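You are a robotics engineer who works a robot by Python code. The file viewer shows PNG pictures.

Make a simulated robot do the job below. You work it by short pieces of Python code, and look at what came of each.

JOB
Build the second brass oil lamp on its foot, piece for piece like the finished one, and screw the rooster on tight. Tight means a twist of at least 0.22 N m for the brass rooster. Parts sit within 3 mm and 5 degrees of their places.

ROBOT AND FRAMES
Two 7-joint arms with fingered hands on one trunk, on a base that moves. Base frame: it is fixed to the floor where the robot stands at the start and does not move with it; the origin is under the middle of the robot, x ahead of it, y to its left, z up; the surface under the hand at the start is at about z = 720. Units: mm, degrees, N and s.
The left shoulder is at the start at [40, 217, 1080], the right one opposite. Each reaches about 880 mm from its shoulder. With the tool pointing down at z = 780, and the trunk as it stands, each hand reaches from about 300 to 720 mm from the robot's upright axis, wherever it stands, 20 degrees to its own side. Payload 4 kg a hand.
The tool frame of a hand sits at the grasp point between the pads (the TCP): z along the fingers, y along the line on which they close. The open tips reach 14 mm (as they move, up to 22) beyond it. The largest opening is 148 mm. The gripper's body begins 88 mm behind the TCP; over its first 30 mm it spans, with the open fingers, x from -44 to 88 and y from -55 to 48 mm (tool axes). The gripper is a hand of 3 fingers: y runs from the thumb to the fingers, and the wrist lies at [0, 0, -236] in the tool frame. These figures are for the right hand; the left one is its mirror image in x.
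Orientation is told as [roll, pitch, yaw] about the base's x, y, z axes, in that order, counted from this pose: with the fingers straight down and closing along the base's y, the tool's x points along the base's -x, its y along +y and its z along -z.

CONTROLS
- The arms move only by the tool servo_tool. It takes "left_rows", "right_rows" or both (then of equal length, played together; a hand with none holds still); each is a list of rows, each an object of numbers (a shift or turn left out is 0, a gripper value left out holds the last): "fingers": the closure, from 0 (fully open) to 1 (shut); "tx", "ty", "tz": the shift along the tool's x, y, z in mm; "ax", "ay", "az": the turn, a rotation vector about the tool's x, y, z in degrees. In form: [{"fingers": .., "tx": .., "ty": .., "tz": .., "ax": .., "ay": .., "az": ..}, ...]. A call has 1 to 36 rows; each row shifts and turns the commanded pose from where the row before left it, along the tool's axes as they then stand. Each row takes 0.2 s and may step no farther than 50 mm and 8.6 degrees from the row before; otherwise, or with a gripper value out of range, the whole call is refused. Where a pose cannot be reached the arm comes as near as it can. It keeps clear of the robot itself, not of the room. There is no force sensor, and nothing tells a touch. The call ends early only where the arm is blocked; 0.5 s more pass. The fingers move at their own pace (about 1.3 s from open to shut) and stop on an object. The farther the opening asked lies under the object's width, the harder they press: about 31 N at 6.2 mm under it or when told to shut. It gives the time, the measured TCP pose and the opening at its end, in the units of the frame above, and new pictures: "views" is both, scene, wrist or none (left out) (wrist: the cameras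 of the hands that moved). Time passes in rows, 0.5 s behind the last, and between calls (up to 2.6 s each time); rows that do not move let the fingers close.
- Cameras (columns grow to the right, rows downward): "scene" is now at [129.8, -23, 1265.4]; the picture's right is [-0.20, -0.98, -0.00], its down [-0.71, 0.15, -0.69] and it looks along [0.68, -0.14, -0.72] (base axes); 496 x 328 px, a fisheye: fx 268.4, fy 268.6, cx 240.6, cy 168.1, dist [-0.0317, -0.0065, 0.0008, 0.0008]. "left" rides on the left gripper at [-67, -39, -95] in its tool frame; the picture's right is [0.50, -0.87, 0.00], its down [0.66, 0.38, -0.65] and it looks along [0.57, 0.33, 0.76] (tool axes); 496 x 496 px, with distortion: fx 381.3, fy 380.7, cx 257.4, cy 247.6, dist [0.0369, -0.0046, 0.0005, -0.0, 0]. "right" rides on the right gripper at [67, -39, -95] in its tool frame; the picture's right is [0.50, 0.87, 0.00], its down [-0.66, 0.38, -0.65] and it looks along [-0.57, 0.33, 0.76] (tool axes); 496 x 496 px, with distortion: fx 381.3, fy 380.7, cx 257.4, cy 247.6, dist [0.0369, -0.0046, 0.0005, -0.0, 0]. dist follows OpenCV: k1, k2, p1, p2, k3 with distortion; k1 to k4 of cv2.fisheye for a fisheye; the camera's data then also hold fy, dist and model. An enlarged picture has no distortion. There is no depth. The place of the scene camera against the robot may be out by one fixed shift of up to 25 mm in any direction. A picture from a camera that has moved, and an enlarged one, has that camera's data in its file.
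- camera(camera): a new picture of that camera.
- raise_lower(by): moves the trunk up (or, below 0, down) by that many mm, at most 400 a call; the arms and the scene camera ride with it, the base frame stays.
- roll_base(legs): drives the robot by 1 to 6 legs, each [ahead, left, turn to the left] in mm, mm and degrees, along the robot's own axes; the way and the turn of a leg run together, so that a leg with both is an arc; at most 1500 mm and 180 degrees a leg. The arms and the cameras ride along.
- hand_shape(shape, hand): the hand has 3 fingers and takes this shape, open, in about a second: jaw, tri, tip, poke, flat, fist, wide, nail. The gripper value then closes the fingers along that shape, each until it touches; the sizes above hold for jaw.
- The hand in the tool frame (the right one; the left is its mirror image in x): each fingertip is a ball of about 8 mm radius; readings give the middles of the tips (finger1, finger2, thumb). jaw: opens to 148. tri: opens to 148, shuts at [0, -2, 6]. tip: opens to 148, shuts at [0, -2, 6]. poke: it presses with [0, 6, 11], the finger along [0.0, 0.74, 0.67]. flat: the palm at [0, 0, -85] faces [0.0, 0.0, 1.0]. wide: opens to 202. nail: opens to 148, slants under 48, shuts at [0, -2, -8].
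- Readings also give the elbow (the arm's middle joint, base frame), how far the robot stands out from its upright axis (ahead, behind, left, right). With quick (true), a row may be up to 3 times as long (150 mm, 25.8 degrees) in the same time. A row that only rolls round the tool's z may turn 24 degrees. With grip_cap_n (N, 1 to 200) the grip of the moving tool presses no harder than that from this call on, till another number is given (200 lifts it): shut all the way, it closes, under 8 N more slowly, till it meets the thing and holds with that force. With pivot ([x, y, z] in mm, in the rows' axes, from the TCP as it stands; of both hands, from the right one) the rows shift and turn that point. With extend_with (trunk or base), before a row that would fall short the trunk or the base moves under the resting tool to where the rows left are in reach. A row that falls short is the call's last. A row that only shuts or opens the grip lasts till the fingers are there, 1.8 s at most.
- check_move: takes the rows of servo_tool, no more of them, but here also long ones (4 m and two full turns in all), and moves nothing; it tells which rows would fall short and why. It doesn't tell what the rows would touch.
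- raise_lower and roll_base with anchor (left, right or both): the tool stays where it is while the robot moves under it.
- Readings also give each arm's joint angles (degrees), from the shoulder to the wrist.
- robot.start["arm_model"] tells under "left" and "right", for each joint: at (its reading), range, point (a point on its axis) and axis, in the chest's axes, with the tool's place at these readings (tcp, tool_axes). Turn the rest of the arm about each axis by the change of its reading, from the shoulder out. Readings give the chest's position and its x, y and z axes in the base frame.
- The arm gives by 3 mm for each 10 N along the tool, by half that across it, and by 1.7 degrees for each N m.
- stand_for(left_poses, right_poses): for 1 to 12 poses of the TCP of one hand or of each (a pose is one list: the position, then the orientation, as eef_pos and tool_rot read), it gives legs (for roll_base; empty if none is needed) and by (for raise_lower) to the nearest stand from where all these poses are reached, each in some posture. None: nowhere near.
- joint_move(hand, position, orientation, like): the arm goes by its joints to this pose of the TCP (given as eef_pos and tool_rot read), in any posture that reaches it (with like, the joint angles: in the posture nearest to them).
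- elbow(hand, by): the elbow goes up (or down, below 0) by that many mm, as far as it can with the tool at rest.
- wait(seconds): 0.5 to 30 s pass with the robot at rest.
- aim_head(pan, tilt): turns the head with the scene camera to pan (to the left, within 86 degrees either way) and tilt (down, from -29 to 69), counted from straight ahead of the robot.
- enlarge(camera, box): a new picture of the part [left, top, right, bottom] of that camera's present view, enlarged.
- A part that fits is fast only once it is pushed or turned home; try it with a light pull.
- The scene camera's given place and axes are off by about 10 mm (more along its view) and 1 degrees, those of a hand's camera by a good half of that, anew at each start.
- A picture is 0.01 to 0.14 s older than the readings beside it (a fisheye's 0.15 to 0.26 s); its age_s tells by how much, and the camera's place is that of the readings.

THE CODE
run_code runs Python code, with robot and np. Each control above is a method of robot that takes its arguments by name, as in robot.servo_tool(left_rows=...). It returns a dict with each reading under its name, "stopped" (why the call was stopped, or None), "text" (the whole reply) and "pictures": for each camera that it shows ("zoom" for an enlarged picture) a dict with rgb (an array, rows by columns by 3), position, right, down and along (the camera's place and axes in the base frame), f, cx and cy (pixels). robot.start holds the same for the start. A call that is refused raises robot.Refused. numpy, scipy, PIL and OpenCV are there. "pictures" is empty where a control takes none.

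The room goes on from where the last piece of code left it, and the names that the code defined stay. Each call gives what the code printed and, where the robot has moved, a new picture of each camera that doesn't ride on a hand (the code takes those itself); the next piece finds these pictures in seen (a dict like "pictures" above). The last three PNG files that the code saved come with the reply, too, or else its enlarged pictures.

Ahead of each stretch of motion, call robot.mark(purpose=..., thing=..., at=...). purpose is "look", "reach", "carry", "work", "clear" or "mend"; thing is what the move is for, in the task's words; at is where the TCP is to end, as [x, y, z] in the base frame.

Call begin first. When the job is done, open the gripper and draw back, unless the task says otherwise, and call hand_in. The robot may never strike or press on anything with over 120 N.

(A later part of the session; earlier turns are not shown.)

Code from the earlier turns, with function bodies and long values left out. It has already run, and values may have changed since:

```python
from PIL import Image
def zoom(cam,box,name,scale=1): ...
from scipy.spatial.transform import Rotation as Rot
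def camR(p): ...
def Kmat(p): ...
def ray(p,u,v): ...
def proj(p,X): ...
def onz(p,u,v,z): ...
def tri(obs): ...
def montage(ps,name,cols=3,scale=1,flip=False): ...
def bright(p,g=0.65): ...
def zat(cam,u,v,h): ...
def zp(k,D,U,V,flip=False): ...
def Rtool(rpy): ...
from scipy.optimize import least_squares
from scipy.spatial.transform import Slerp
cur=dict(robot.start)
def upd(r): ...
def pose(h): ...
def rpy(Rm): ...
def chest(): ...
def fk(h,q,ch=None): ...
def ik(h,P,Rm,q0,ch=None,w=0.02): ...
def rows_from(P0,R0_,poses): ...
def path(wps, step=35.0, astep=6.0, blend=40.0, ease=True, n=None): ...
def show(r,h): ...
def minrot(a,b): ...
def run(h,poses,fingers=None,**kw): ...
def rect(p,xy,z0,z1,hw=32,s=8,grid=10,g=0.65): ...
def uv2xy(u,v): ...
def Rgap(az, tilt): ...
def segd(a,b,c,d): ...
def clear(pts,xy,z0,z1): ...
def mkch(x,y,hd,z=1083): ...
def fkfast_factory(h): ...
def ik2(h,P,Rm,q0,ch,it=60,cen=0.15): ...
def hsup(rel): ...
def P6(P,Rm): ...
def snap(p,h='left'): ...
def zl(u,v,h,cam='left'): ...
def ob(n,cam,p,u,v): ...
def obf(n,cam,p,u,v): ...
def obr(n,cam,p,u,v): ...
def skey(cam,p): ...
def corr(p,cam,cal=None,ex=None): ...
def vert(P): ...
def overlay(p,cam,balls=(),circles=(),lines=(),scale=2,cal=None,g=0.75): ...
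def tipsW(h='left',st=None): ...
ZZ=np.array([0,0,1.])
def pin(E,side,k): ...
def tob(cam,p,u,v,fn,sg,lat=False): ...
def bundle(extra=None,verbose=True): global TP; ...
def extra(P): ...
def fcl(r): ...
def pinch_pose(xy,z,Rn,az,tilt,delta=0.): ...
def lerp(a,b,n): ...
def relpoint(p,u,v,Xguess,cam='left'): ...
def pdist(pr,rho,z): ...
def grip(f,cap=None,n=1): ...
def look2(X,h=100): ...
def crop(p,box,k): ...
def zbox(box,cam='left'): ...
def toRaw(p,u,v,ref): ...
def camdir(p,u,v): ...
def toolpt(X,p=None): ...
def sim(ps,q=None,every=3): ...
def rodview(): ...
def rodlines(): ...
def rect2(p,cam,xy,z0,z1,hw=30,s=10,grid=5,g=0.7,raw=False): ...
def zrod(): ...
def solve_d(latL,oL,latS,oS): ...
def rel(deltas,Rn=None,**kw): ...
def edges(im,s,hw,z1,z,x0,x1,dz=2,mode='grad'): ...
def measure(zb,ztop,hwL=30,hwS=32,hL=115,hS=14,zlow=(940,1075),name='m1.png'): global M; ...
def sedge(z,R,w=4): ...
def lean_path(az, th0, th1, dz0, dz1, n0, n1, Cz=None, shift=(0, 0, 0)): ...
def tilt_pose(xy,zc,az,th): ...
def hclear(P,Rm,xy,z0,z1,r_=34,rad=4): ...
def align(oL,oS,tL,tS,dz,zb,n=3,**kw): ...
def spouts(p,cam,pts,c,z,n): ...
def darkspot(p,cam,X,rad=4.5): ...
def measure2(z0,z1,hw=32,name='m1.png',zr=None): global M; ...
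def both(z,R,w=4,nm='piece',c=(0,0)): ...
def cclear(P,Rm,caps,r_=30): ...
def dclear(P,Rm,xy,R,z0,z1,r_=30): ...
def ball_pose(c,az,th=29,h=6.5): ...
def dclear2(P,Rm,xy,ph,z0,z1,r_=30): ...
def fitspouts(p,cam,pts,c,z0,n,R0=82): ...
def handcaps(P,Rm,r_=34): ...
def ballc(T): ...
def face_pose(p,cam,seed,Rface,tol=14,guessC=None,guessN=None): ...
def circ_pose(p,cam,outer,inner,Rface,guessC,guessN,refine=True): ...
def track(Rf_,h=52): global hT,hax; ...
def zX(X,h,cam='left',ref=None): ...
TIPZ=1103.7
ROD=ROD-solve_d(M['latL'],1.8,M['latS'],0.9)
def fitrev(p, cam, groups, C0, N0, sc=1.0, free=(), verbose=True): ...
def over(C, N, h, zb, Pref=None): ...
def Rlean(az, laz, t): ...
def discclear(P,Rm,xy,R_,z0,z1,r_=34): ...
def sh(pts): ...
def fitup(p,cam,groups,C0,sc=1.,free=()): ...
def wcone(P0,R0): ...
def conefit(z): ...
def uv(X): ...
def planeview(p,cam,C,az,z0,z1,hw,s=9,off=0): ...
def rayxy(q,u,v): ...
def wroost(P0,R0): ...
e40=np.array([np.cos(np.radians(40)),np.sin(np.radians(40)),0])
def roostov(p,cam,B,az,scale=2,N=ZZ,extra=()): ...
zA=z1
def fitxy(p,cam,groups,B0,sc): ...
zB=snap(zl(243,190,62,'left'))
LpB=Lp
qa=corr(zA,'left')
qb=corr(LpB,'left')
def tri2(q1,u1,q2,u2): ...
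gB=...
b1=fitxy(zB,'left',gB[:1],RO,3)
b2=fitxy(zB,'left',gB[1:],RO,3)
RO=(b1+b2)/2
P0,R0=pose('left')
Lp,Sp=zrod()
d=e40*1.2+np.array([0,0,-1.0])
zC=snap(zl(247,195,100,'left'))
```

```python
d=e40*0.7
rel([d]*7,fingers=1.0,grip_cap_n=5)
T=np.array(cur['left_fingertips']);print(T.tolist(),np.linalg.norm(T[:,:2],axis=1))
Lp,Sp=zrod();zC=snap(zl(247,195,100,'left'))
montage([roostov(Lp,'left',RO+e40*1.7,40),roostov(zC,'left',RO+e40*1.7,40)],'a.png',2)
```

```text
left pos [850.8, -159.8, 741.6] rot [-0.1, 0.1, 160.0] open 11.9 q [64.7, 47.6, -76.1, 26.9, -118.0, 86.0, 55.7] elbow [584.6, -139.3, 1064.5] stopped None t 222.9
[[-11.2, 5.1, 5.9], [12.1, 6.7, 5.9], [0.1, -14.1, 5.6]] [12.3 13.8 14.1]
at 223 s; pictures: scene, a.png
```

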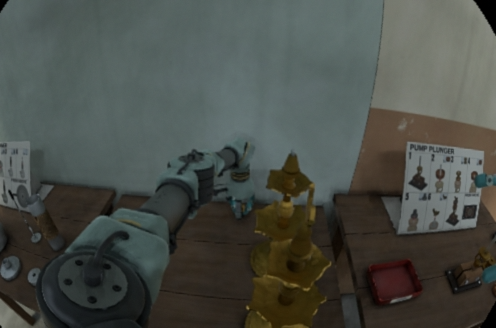

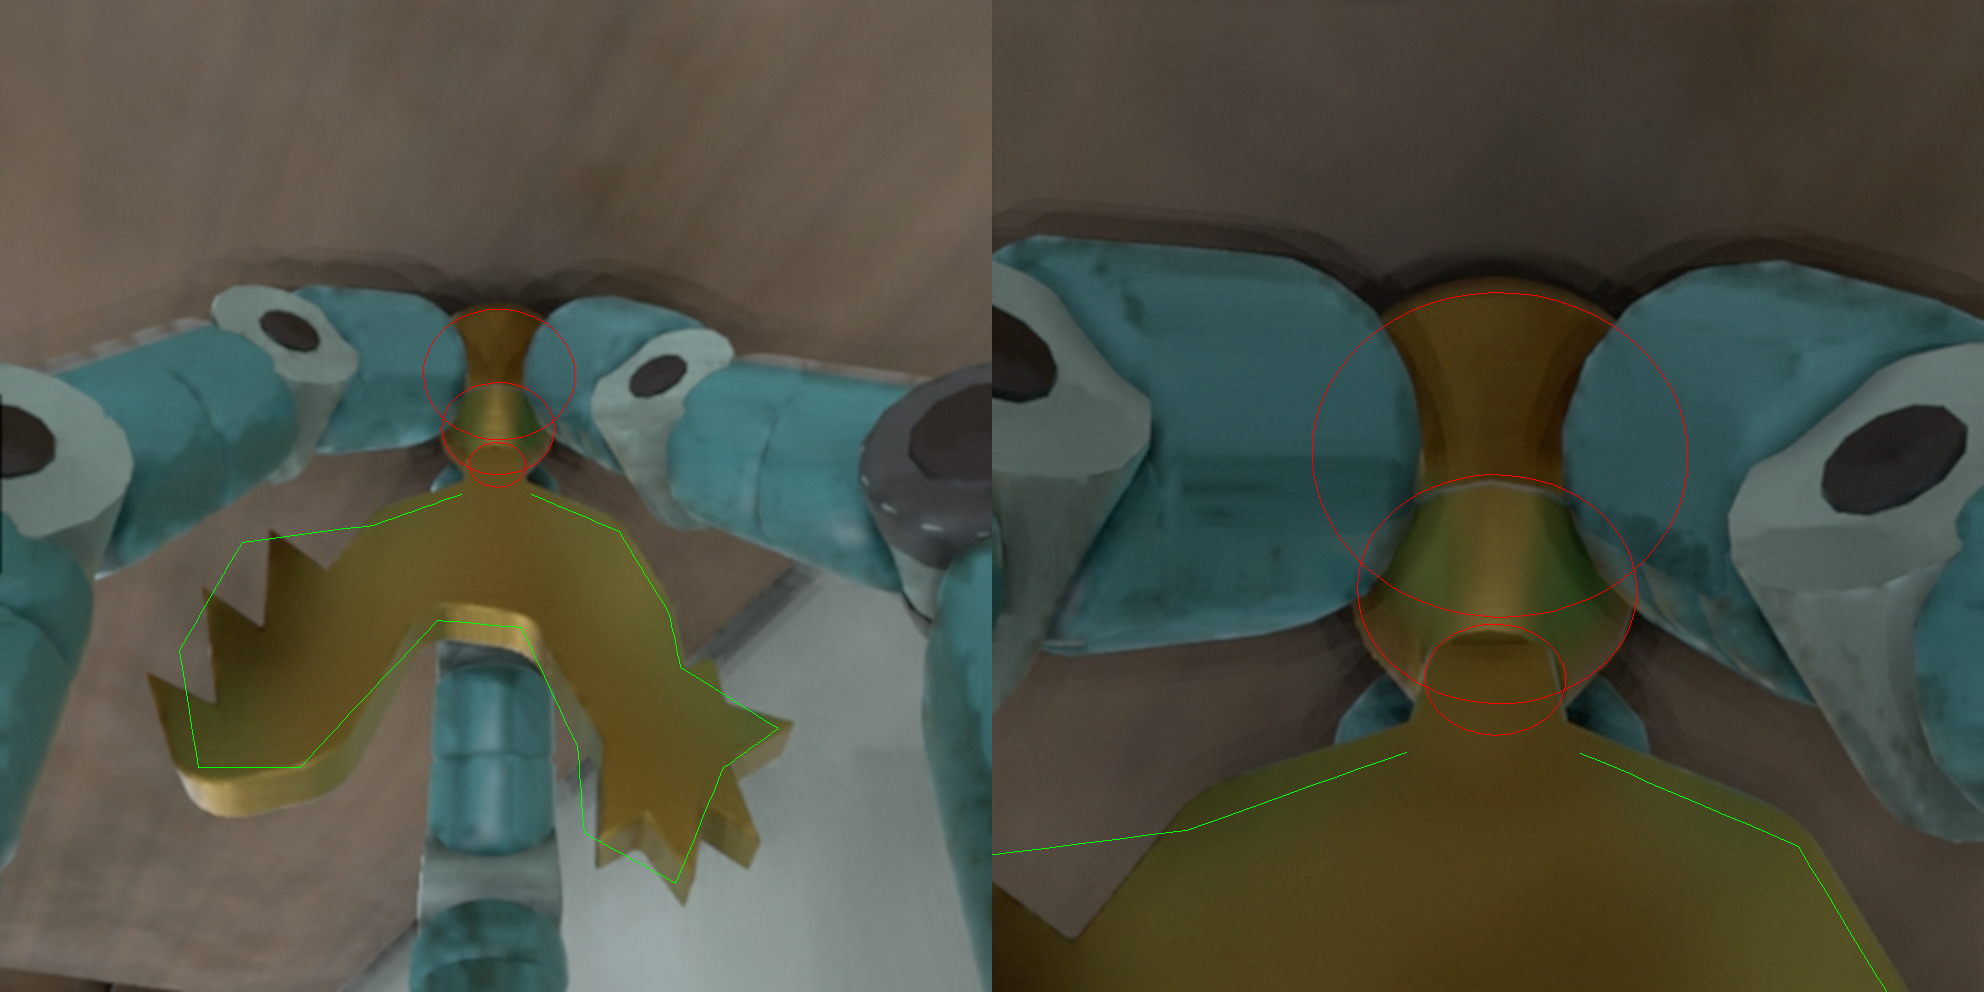

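```python
LpC=Lp
rel([[0,0,0]]*8,fingers=1.0,grip_cap_n=20)
T=np.array(cur['left_fingertips']);print(T.tolist(),np.linalg.norm(T[:,:2],axis=1))
Lp,Sp=zrod();zC=snap(zl(247,195,100,'left'))
montage([roostov(Lp,'left',RO+e40*1.7,40),roostov(zC,'left',RO+e40*1.7,40)],'a.png',2)
```

```text
left pos [850.8, -159.7, 741.2] rot [-0.1, 0.1, 160.0] open 12.5 q [64.7, 47.5, -76.1, 26.9, -118.0, 86.0, 55.7] elbow [584.6, -139.3, 1064.5] stopped None t 224.6
[[-10.9, 5.7, 5.9], [11.8, 5.6, 5.1], [-0.6, -11.9, 5.2]] [12.3 13.1 11.9]
at 225 s; pictures: scene, a.png
```

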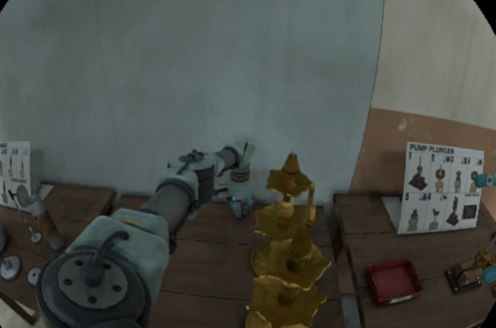

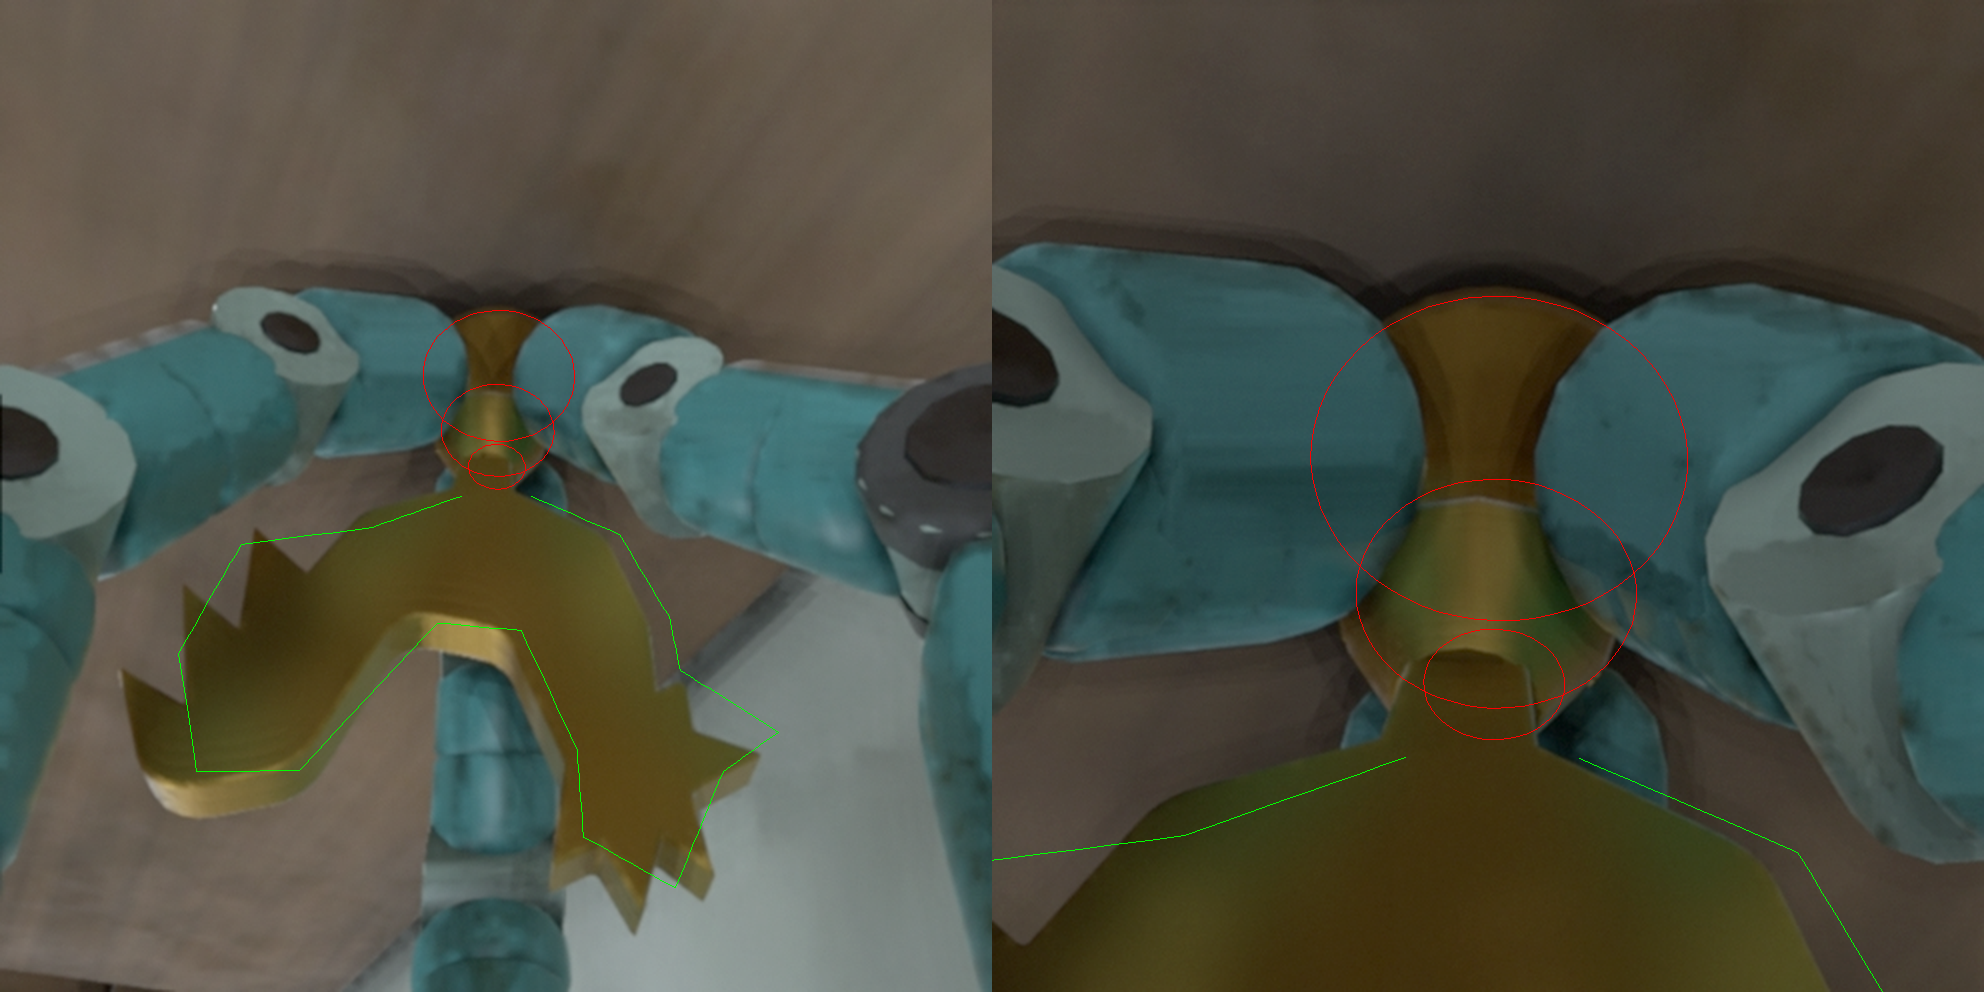

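```python
LpD=Lp
robot.mark(purpose='carry',thing='brass rooster',at=[ROD[0],ROD[1],1125])
rel([[0,0,2],[-0.5,0,5],[-1,0,10],[-2,0,15]])
T=np.array(cur['left_fingertips']);print(T.tolist(),np.linalg.norm(T[:,:2],axis=1))
Lp,Sp=zrod()
montage([np.array(Image.fromarray(bright(x,0.7)[130:480,50:410]).resize((990,962),Image.LANCZOS)) for x in (LpD,Lp)],'a.png',2)
```

```text
left pos [850.9, -157.1, 757.5] rot [-0.1, 0.1, 160.0] open 12.8 q [65.6, 50.7, -76.9, 33.5, -119.0, 87.6, 58.8] elbow [582.5, -117.7, 1072.3] stopped None t 226.0
[[-11.7, 6.2, 6.2], [10.7, 6.4, 5.2], [0.0, -12.5, 3.4]] [13.2 12.5 12.5]
at 226 s; pictures: scene, a.png
```

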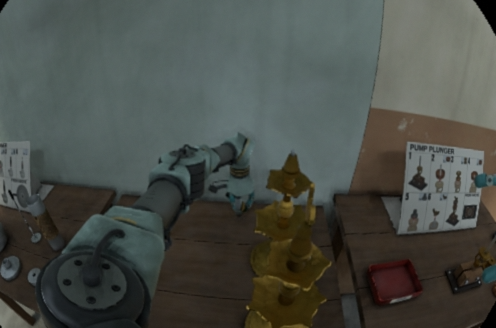

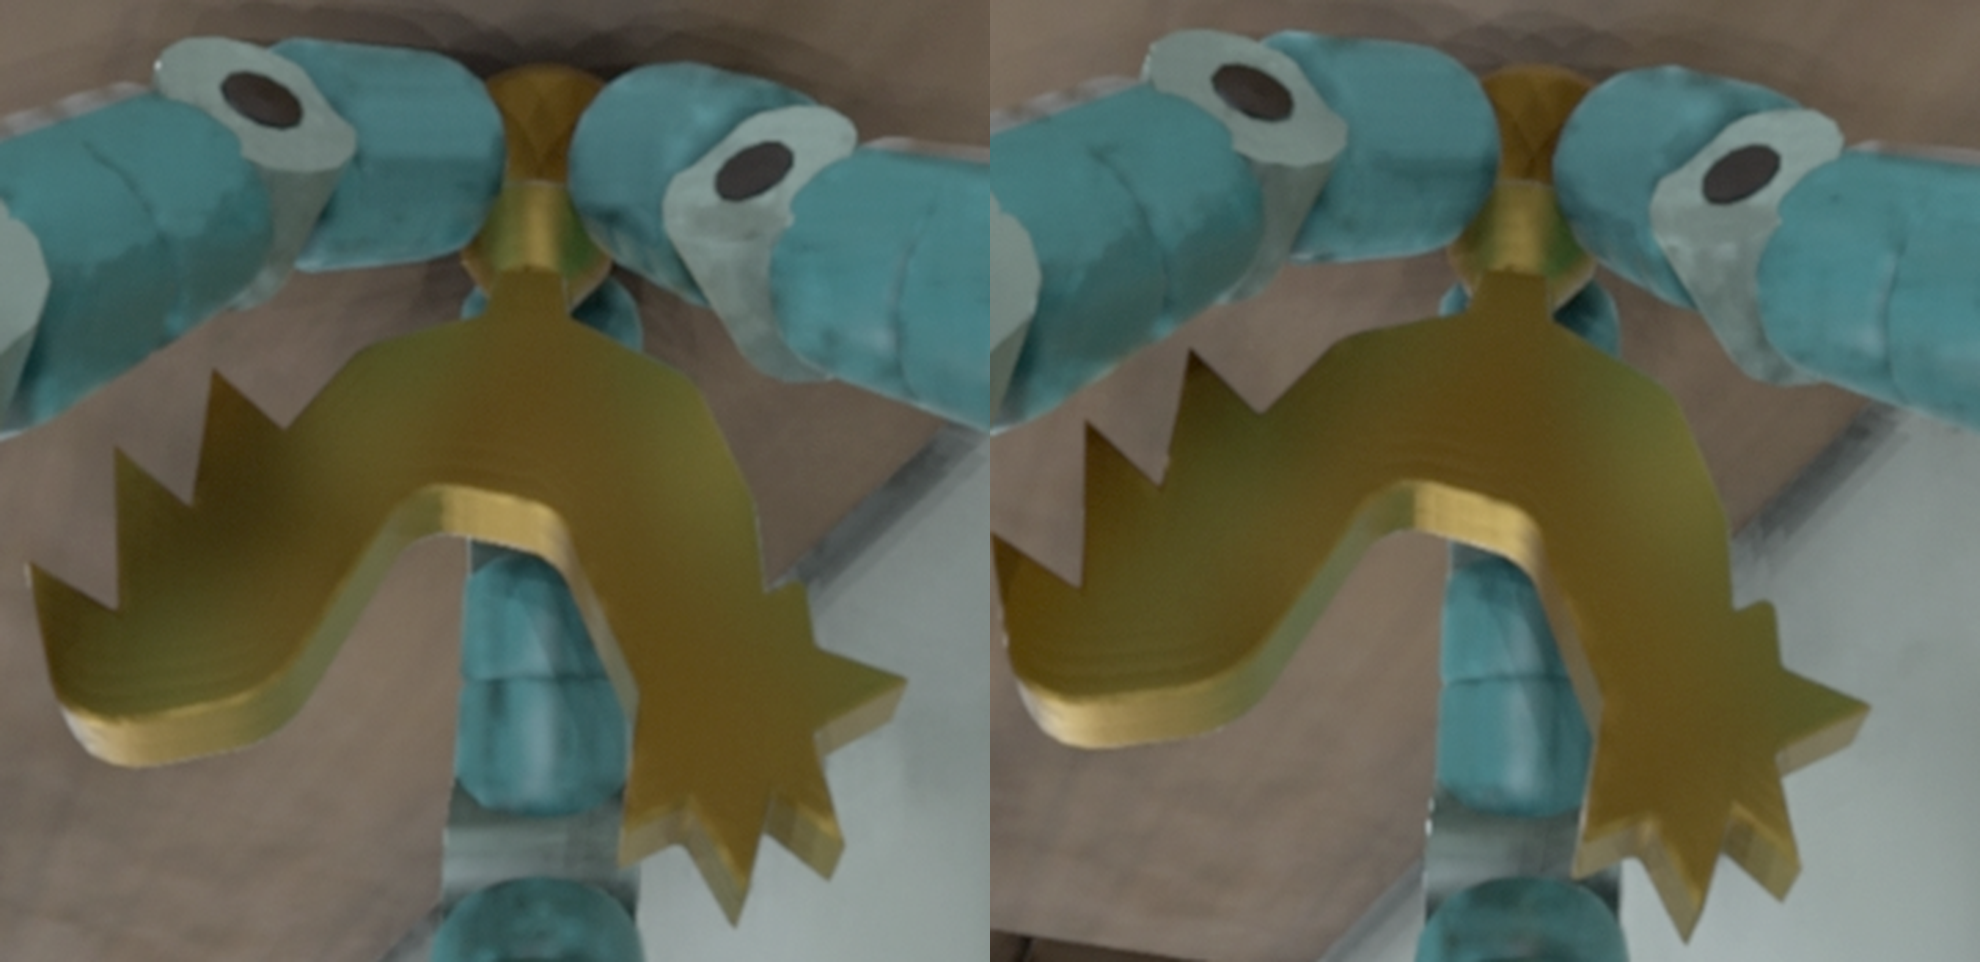

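```python
LpE=Lp
# model points from the upright picture (near face)
qb=corr(LpB,'left');n40=np.cross(ZZ,e40);ROB=np.array([850.5,-159.9,720.3])
def onface(q,u,v,off):
    o,d=ray(q,u,v);t=((ROB+n40*off-o)@n40)/(d@n40);X=o+d*t-ROB;return np.array([X@e40,off,X[2]])
upB={'t1':(262,497,3),'n1':(318,536,3),'t2':(197,548,3),'n2':(257,589,3),'t3':(141,626,3),'n3':(210,660,3),'beak':(765,686,3),'comb':(657,855,-3),'comb2':(722,821,-3),'nkL':(446,459,3),'nkR':(519,461,3)}
MOD={k:onface(qb,u/2-.25,v/2-.25,o) for k,(u,v,o) in upB.items()}
for k in MOD: print(k,MOD[k].round(1))
def pnp(p,pts,B0,az0=40):
    q=corr(p,'left');ks=list(pts);X=np.array([MOD[k] for k in ks]);U_=np.array([pts[k] for k in ks],float)
    def Rm(x): return Rot.from_rotvec(x[3:]).as_matrix()@Rot.from_euler('z',az0,degrees=True).as_matrix()
    def f(x): return (proj(q,x[:3]+X@Rm(x).T)-U_).ravel()
    s=least_squares(f,np.r_[B0,0,0,0],x_scale=[1,1,1,.02,.02,.02]);R_=Rm(s.x)
    print('B',s.x[:3],'tilt',np.degrees(R_[:2,2]).round(1),'az %.1f'%np.degrees(np.arctan2(R_[1,0],R_[0,0])),'rms %.2f'%np.sqrt((s.fun**2).mean()),'grip pt in tool',toolpt(s.x[:3]+R_[:,2]*17,p));return s.x[:3],R_
def crop2(d,x0=0): return {k:((u-x0+.5)/2.75-.5+50,(v+.5)/2.75-.5+130) for k,(u,v) in d.items()}
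ptsD=crop2({'t1':(215,368),'n1':(285,429),'t2':(117,445),'n2':(190,504),'t3':(30,563),'n3':(117,610),'beak':(907,680),'comb':(735,928),'comb2':(831,881),'nkL':(484,316),'nkR':(571,318)})
ptsE=crop2({'t1':(1191,348),'n1':(1261,414),'t2':(1087,420),'n2':(1160,486),'t3':(992,532),'n3':(1080,587),'beak':(1871,706),'comb':(1686,945),'comb2':(1785,902),'nkL':(1468,315),'nkR':(1553,320)},990)
pnp(LpD,ptsD,ROB);pnp(LpE,ptsE,ROB+[0,0,16])
rel([[0,0,0]]*6,fingers=1.0,grip_cap_n=10)
T=np.array(cur['left_fingertips']);print(T.tolist(),np.linalg.norm(T[:,:2],axis=1))
Lp,Sp=zrod()
montage([np.array(Image.fromarray(bright(x,0.7)[130:480,50:410]).resize((990,962),Image.LANCZOS)) for x in (LpE,Lp)],'a.png',2)
```

```text
t1 [-25.8   3.   41.8]
n1 [-18.    3.   48.5]
t2 [-30.7   3.   50.5]
n2 [-22.7   3.   56.5]
t3 [-32.6   3.   61.4]
n3 [-24.7   3.   65.5]
beak [27.   3.  68.3]
comb [16. -3. 81.]
comb2 [22.1 -3.  78. ]
nkL [-4.6  3.  34.3]
nkR [ 4.6  3.  34.6]
B [ 851.6 -157.5  722. ] tilt [-2.2 -3.1] az 42.2 rms 1.10 grip pt in tool [-0.3 -1.3  2.2]
B [ 850.5 -156.6  737.4] tilt [-3.5 -3.7] az 38.2 rms 1.19 grip pt in tool [-1.1  1.   3.2]
left pos [850.9, -157.4, 757.4] rot [-0.1, 0.1, 160.0] open 11.5 q [65.6, 50.6, -76.9, 33.4, -119.0, 87.6, 58.8] elbow [582.5, -117.7, 1072.3] stopped None t 227.5
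[[-10.7, 7.3, 5.4], [11.9, 7.2, 5.2], [-0.2, -12.6, 4.4]] [13.  13.9 12.6]
at 228 s; pictures: scene, a.png
```

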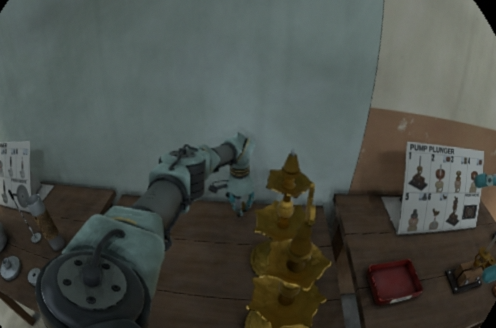

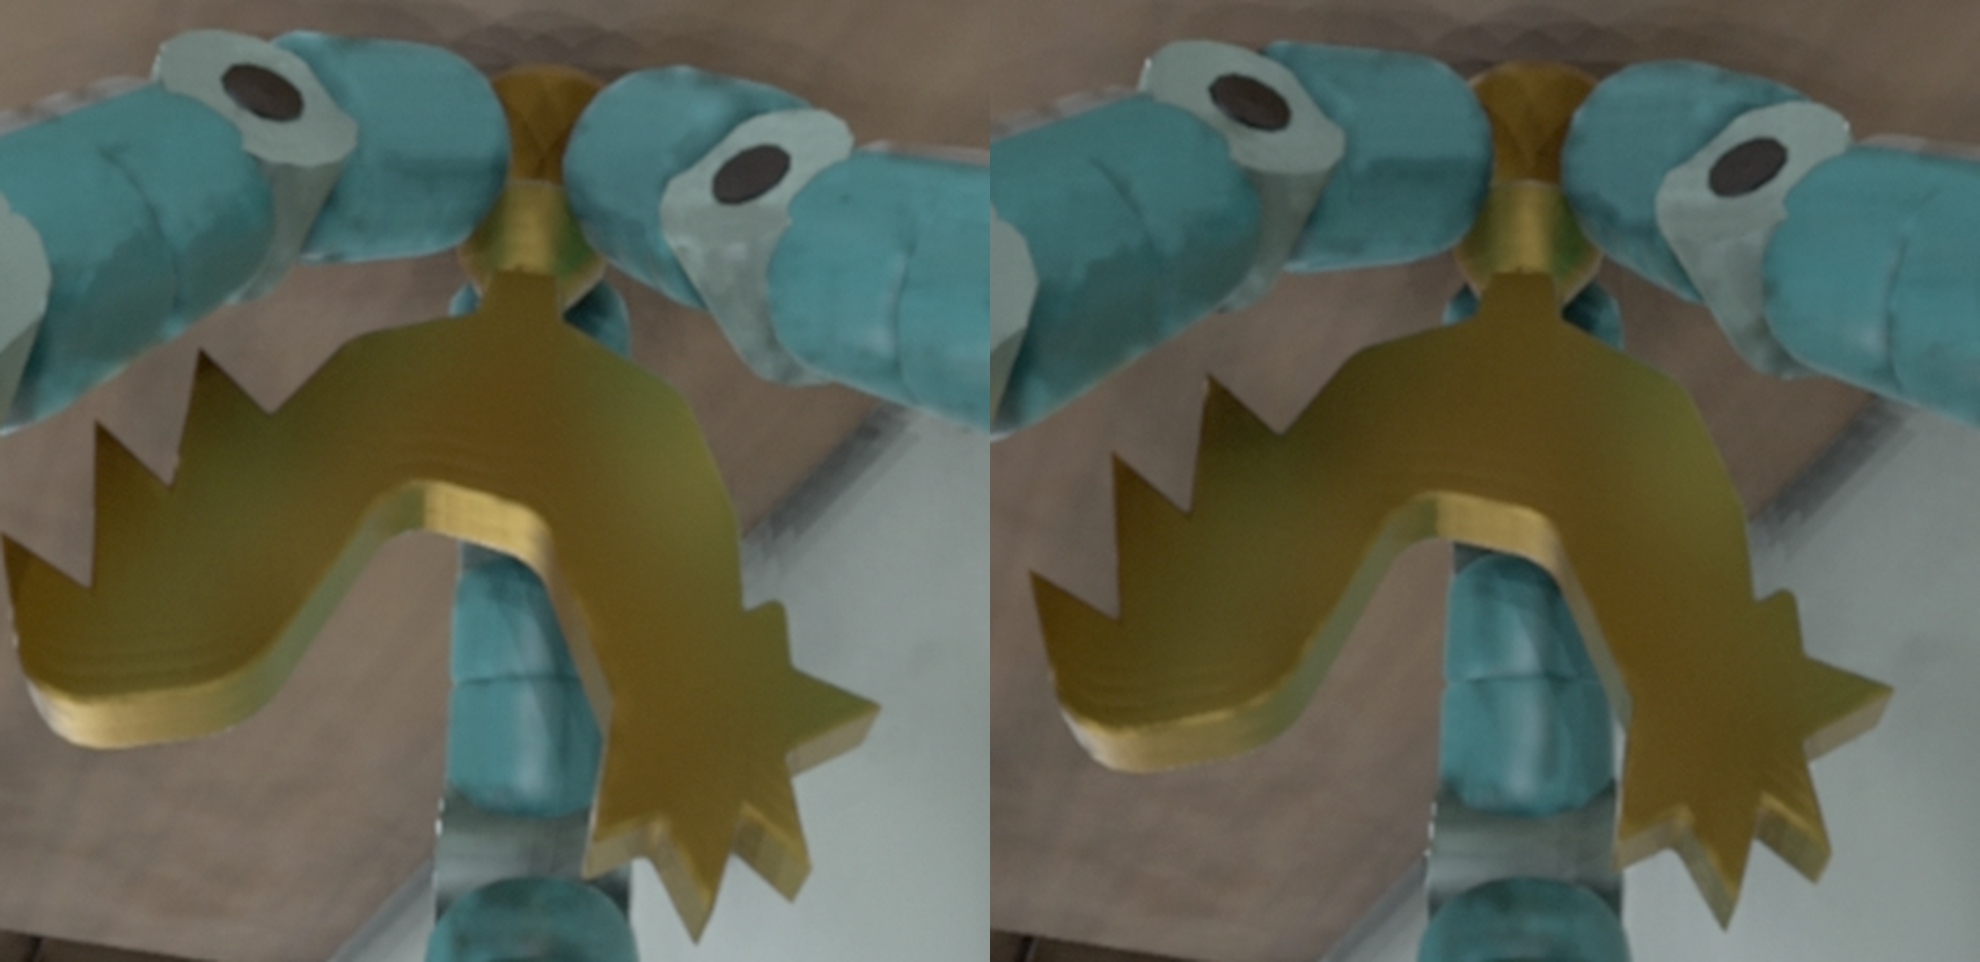

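```python
LpF=Lp
ptsF=crop2({'t1':(1210,374),'n1':(1280,434),'t2':(1113,452),'n2':(1188,512),'t3':(1030,570),'n3':(1117,618),'beak':(1893,689),'comb':(1725,930),'comb2':(1817,883),'nkL':(1476,317),'nkR':(1561,319)},990)
Bh,Rh=pnp(LpF,ptsF,ROB+[0,0,16])
P0,R0=pose('left')
Pe,Re=over(Bh,Rh[:,2],0,TIPZ+14)
Qz=Rot.from_euler('z',68,degrees=True).as_matrix();Be=np.r_[ROD,TIPZ+14];Pe=Be+Qz@(Pe-Be);Re=Qz@Re;print(Pe,rpy(Re))
Rmid=Slerp([0,1],Rot.from_matrix([R0,Re]))
wps=[(P0,R0),(P0+[-12,-2,60],R0),(np.array([805,-178,980.]),Rmid(0.45).as_matrix()),(np.array([755,-245,1135.]),Rmid(0.9).as_matrix()),(Pe+[14,18,14],Re),(Pe+[0,0,9],Re),(Pe,Re)]
ps=path(wps,step=30,astep=6.5,blend=28);print(len(ps));sim(ps,every=2)
c1=[round(hclear(P,Rm,ROD,1000,TIPZ,r_=16)) for P,Rm in ps];c2=[discclear(P,Rm,ROD,59,1005,1025) for P,Rm in ps];c3=[dclear2(P,Rm,ROD,32,876,898,34)[0] for P,Rm in ps];print(c1,c2,c3)
print([(round(np.linalg.norm(P[:2]-ROD)),round(P[2]-21)) for P,Rm in ps])
t=robot.check_move(left_rows=rows_from(P0,R0,ps))['text'];print(t[:300])
```

```text
B [ 850.  -156.4  736.4] tilt [-0.8 -4.4] az 42.1 rms 1.18 grip pt in tool [-0.9  0.7  4. ]
[ 700.3 -321.8 1138.7] [   4.3    0.9 -132. ]
20
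0 [ 849. -158.  767.] [  67.   51.  -78.   35. -119.   89.   59.] e0 elb [ 582. -118. 1077.] rod 185 fin 219
2 [ 840. -160.  814.] [  72.   58.  -81.   48. -121.   94.   65.] e0 elb [ 577.  -82. 1106.] rod 196 fin 237
4 [ 828. -165.  869.] [  78.   63.  -83.   59. -124.  101.   77.] e0 elb [ 570.  -57. 1134.] rod 196 fin 249
6 [ 817. -172.  924.] [  85.   66.  -84.   66. -127.  108.   88.] e0 elb [ 564.  -41. 1158.] rod 198 fin 255
8 [ 805. -180.  978.] [  93.   67.  -86.   71. -130.  117.   98.] e0 elb [ 560.  -34. 1181.] rod 209 fin 259
10 [ 789. -199. 1028.] [ 101.   67.  -88.   75. -132.  124.  108.] e0 elb [ 559.  -35. 1202.] rod 221 fin 259
12 [ 773. -220. 1078.] [ 108.   65.  -90.   78. -134.  132.  118.] e0 elb [ 559.  -42. 1227.] rod 242 fin 256
14 [ 756. -244. 1125.] [ 116.   62.  -93.   79. -136.  138.  128.] e0 elb [ 559.  -53. 1254.] rod 266 fin 252
16 [ 728. -283. 1146.] [ 118.   59.  -92.   84. -134.  140.  141.] e0 elb [ 563.  -69. 1268.] rod 270 fin 247
18 [ 702. -319. 1146.] [ 116.   57.  -90.   90. -131.  139.  152.] e0 elb [ 568.  -83. 1270.] rod 261 fin 217
19 [ 700. -322. 1139.] [ 115.   57.  -90.   91. -131.  138.  154.] e0 elb [ 569.  -82. 1266.] rod 256 fin 214
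[176, 173, 168, 163, 151, 142, 132, 122, 113, 100, 86, 72, 61, 60, 60, 52, 37, 28, 26, 19] [122, 118, 113, 108, 102, 91, 79, 65, 50, 42, 36, 40, 49, 66, 86, 101, 104, 107, 106, 99] [97, 91, 88, 79, 71, 71, 73, 83, 95, 108, 124, 144, 167, 191, 212, 224, 231, 235, 234, 226]
[(222, 746), (219, 765), (214, 793), (209, 821), (203, 848), (197, 875), (191, 903), (185, 930), (177, 957), (166, 983), (153, 1007), (139, 1032), (126, 1057), (113, 1082), (97, 1104), (75, 1118), (48, 1125), (22, 1128), (4, 1125), (1, 1118)]
every row is in reach
left fingertips at the last pose, as now bent (base frame): [[699.0, -336.0, 1134.0], [714.0, -319.0, 1134.0], [691.0, -315.0, 1134.0]]
at 228 s; pictures: scene
```

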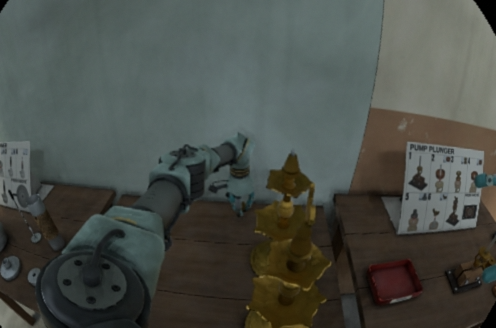

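```python
run('left',ps)
print(cur['left_fingertips'],cur['left_opening'])
measure2(1085,1210,hw=45,name='m2.png',zr=[1098])
measure2(1088,1150,hw=24,zr=[1098])
```

```text
left pos [701.3, -322.1, 1138.8] rot [4.2, 0.8, -131.7] open 12.1 q [111.4, 57.0, -83.7, 91.7, -135.7, 142.5, 152.3] elbow [573.3, -82.7, 1256.9] stopped None t 232.9
[[-10.3, 5.2, 6.7], [11.1, 6.6, 6.4], [-0.2, -12.6, 4.4]] 12.1
rod z1098 R -4.05 3.25 mid -0.40 | S -3.95 1.05 mid -1.45
rod z1098 R -4.05 3.25 mid -0.40 | S -3.95 1.25 mid -1.35
at 233 s; pictures: scene, m2.png, m1.png
```

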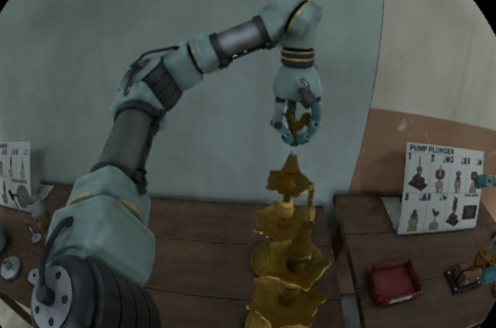

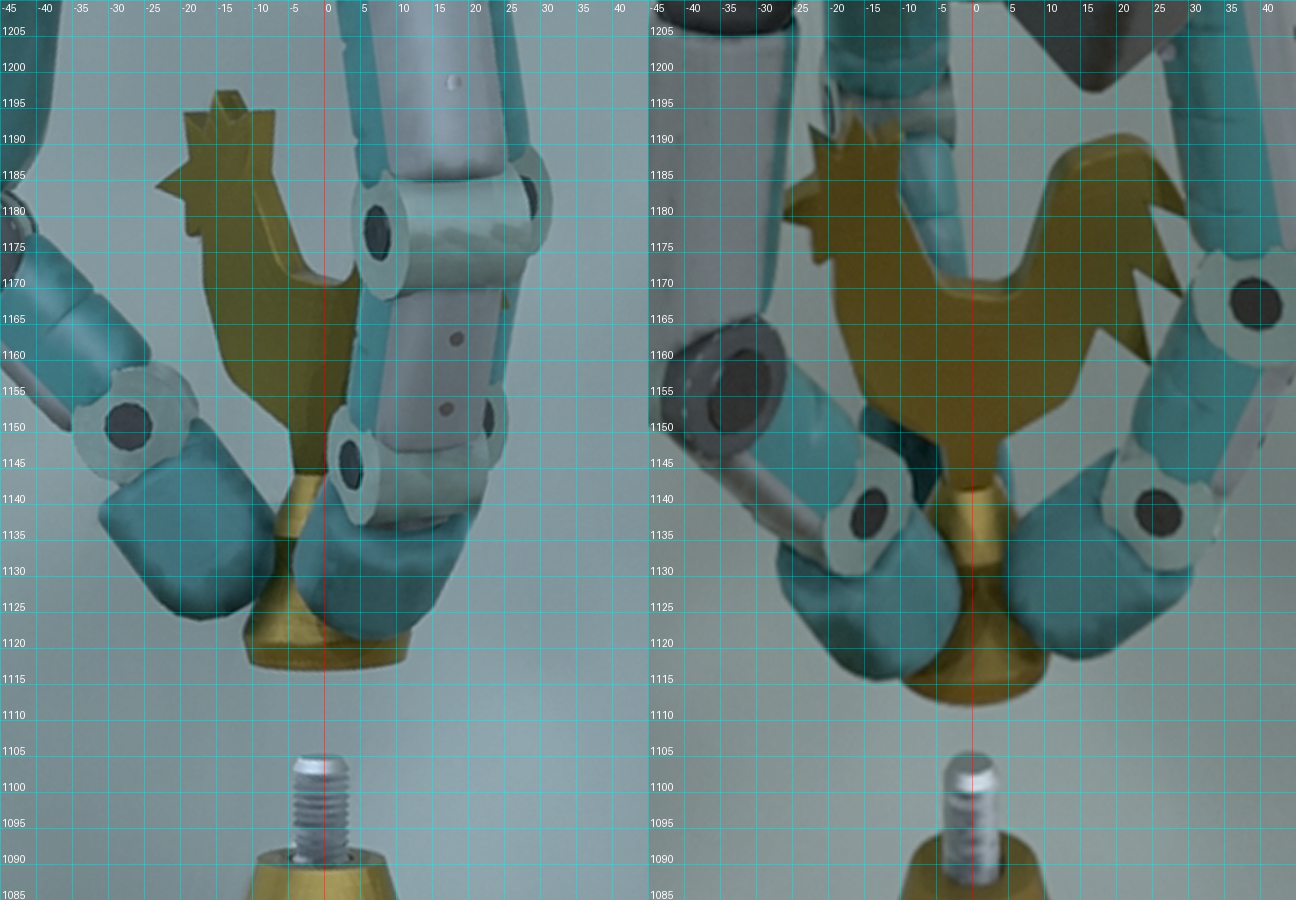

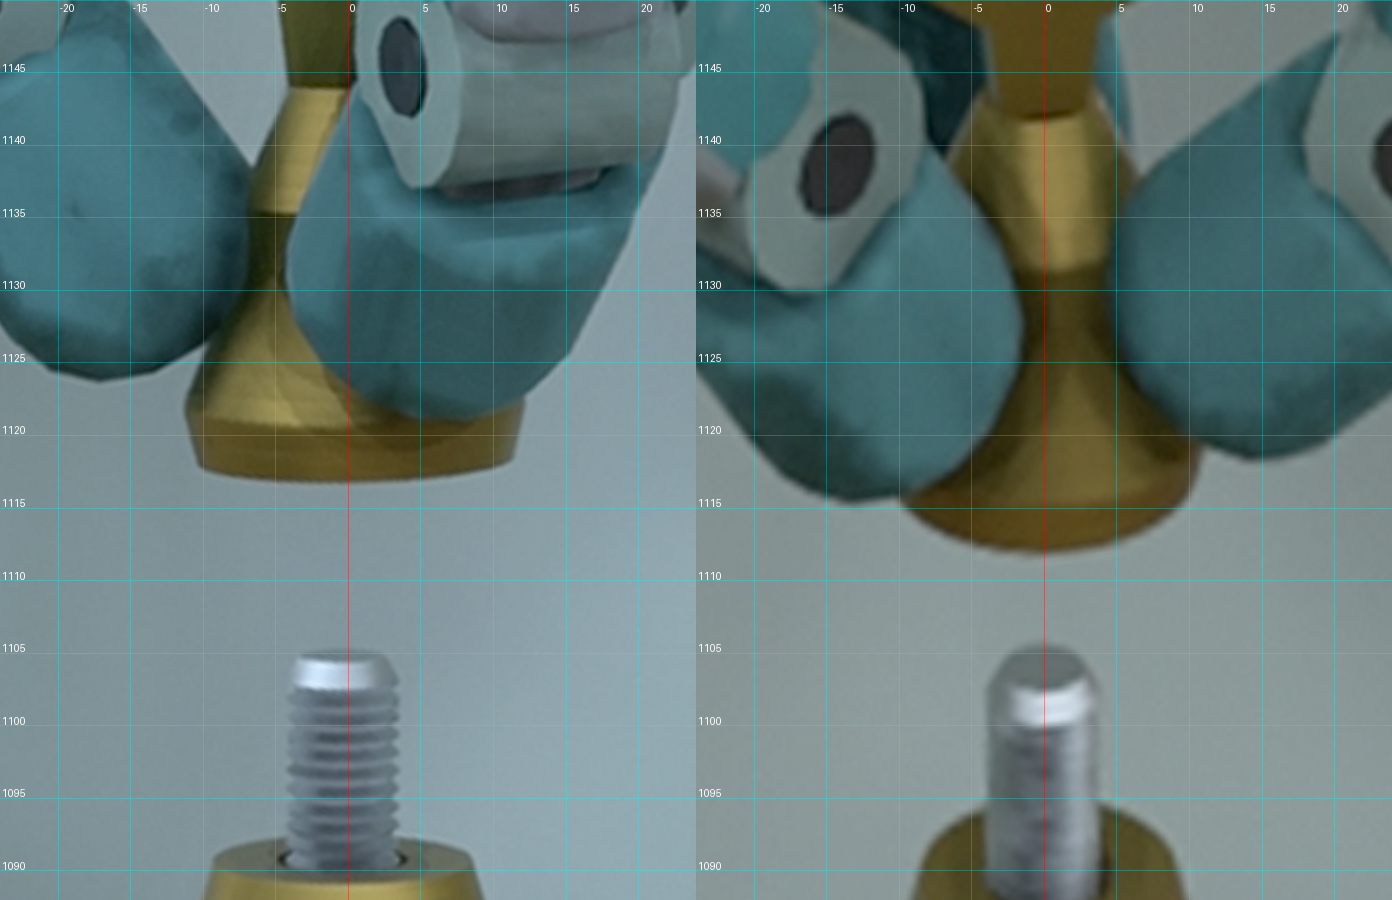

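```python
d=solve_d(M['latL'],0.5,M['latS'],0.0);print(d)
rel([np.r_[d,-3],np.r_[d,-7],np.r_[d,-10]])
measure2(1088,1150,hw=24,zr=[1098])
```

```text
[-0.7 -0.1]
left pos [700.5, -322.8, 1129.1] rot [4.1, 0.9, -131.7] open 12.1 q [109.6, 57.6, -82.7, 93.1, -135.5, 141.4, 153.7] elbow [573.0, -81.3, 1249.9] stopped None t 233.9
rod z1098 R -4.05 3.25 mid -0.40 | S -4.15 3.55 mid -0.30
at 234 s; pictures: scene, m1.png
```

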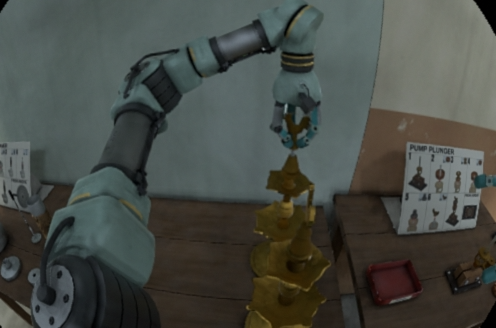

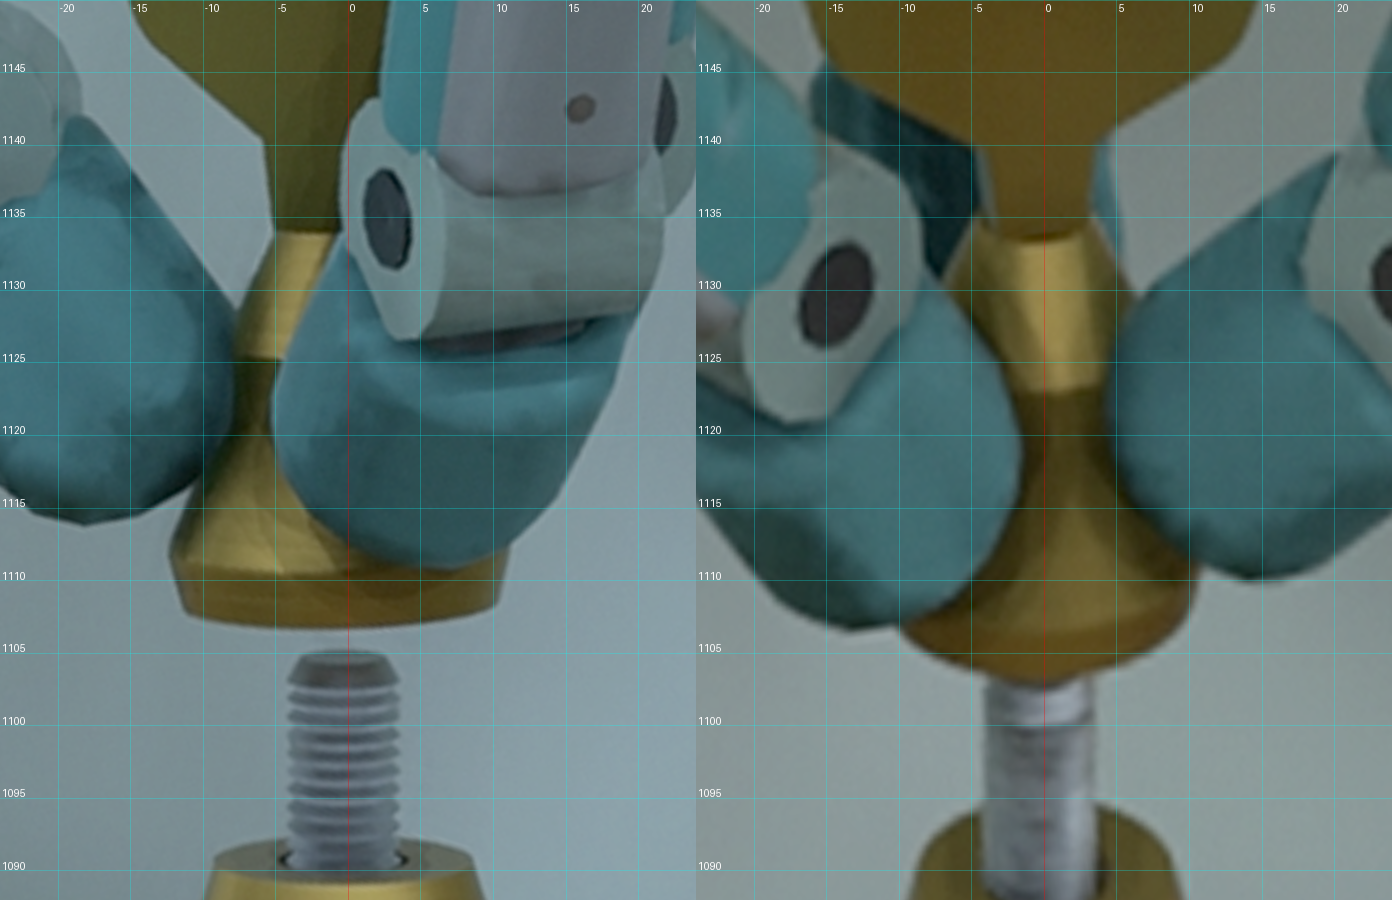

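```python
rel([[0,0,-2],[0,0,-4.5],[0,0,-6.5]])
print(cur['left_fingertips'],cur['left_opening'])
measure2(1084,1146,hw=24,zr=[1095])
```

```text
left pos [700.1, -321.8, 1122.7] rot [4.3, 0.9, -131.7] open 12.1 q [108.4, 58.0, -82.1, 93.8, -135.4, 140.5, 154.6] elbow [573.9, -79.5, 1241.8] stopped None t 234.8
[[-10.3, 5.2, 6.7], [10.9, 6.2, 5.6], [-0.2, -12.6, 4.4]] 12.1
rod z1095 R -4.05 3.35 mid -0.35 | S -4.05 3.55 mid -0.25
at 235 s; pictures: scene, m1.png
```

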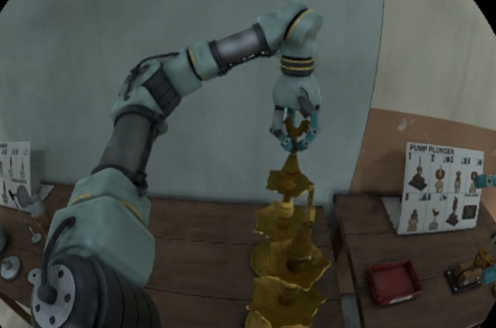

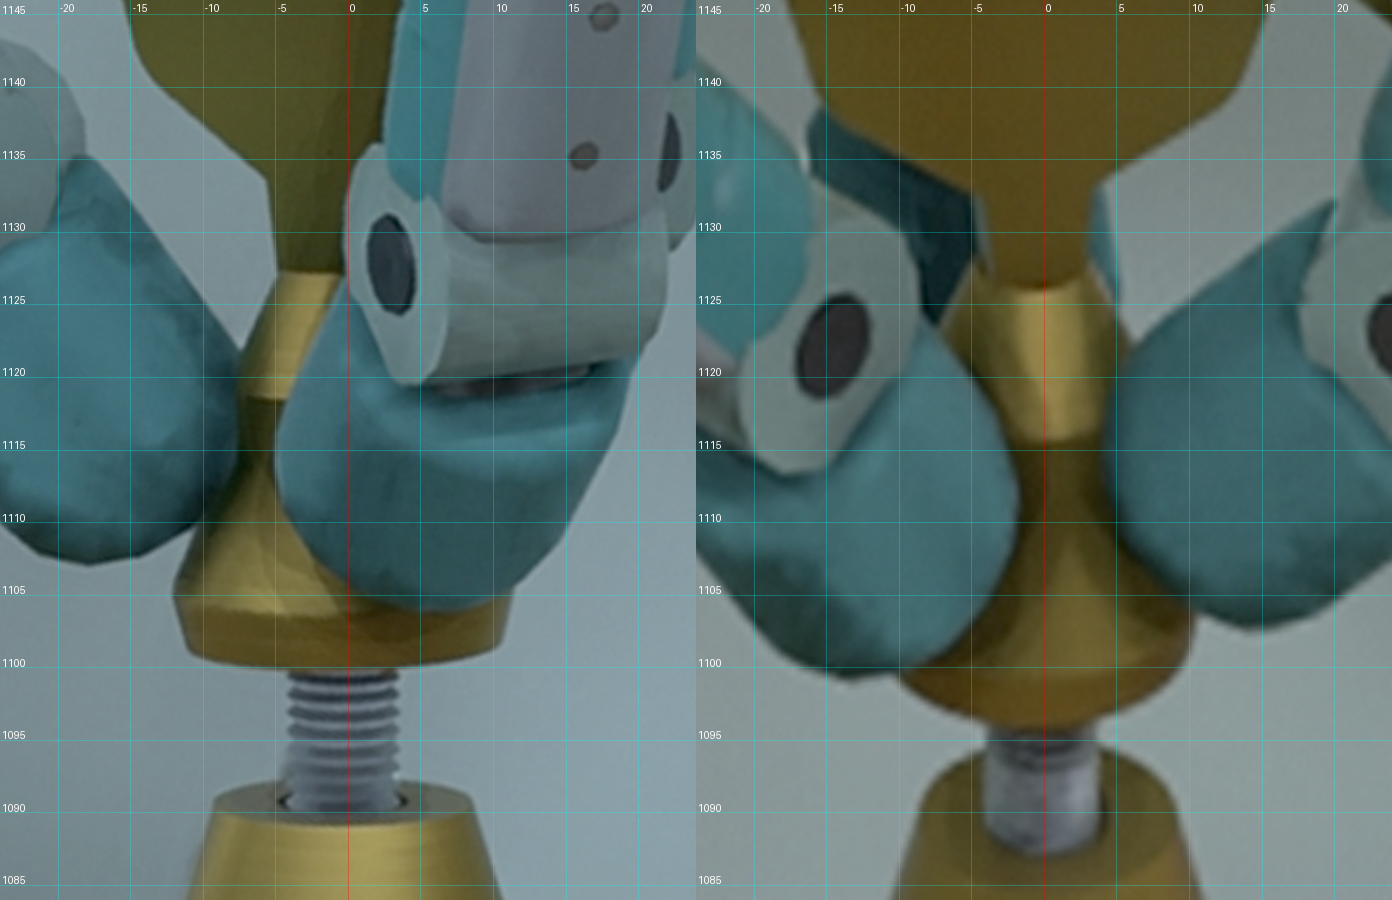

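```python
rel([[0,0,-2],[0,0,-4]])
print(cur['left_fingertips'],cur['left_opening'])
measure2(1084,1146,hw=24,zr=[1093])
```

```text
left pos [700.9, -322.8, 1119.7] rot [4.3, 0.9, -131.7] open 12.1 q [107.8, 58.1, -81.8, 94.2, -135.4, 140.1, 155.1] elbow [574.6, -77.5, 1242.8] stopped None t 235.6
[[-10.3, 5.2, 6.7], [10.9, 6.2, 5.6], [-0.2, -12.6, 4.4]] 12.1
rod z1093 R -4.15 3.25 mid -0.45 | S -6.85 6.85 mid 0.00
at 236 s; pictures: scene, m1.png
```

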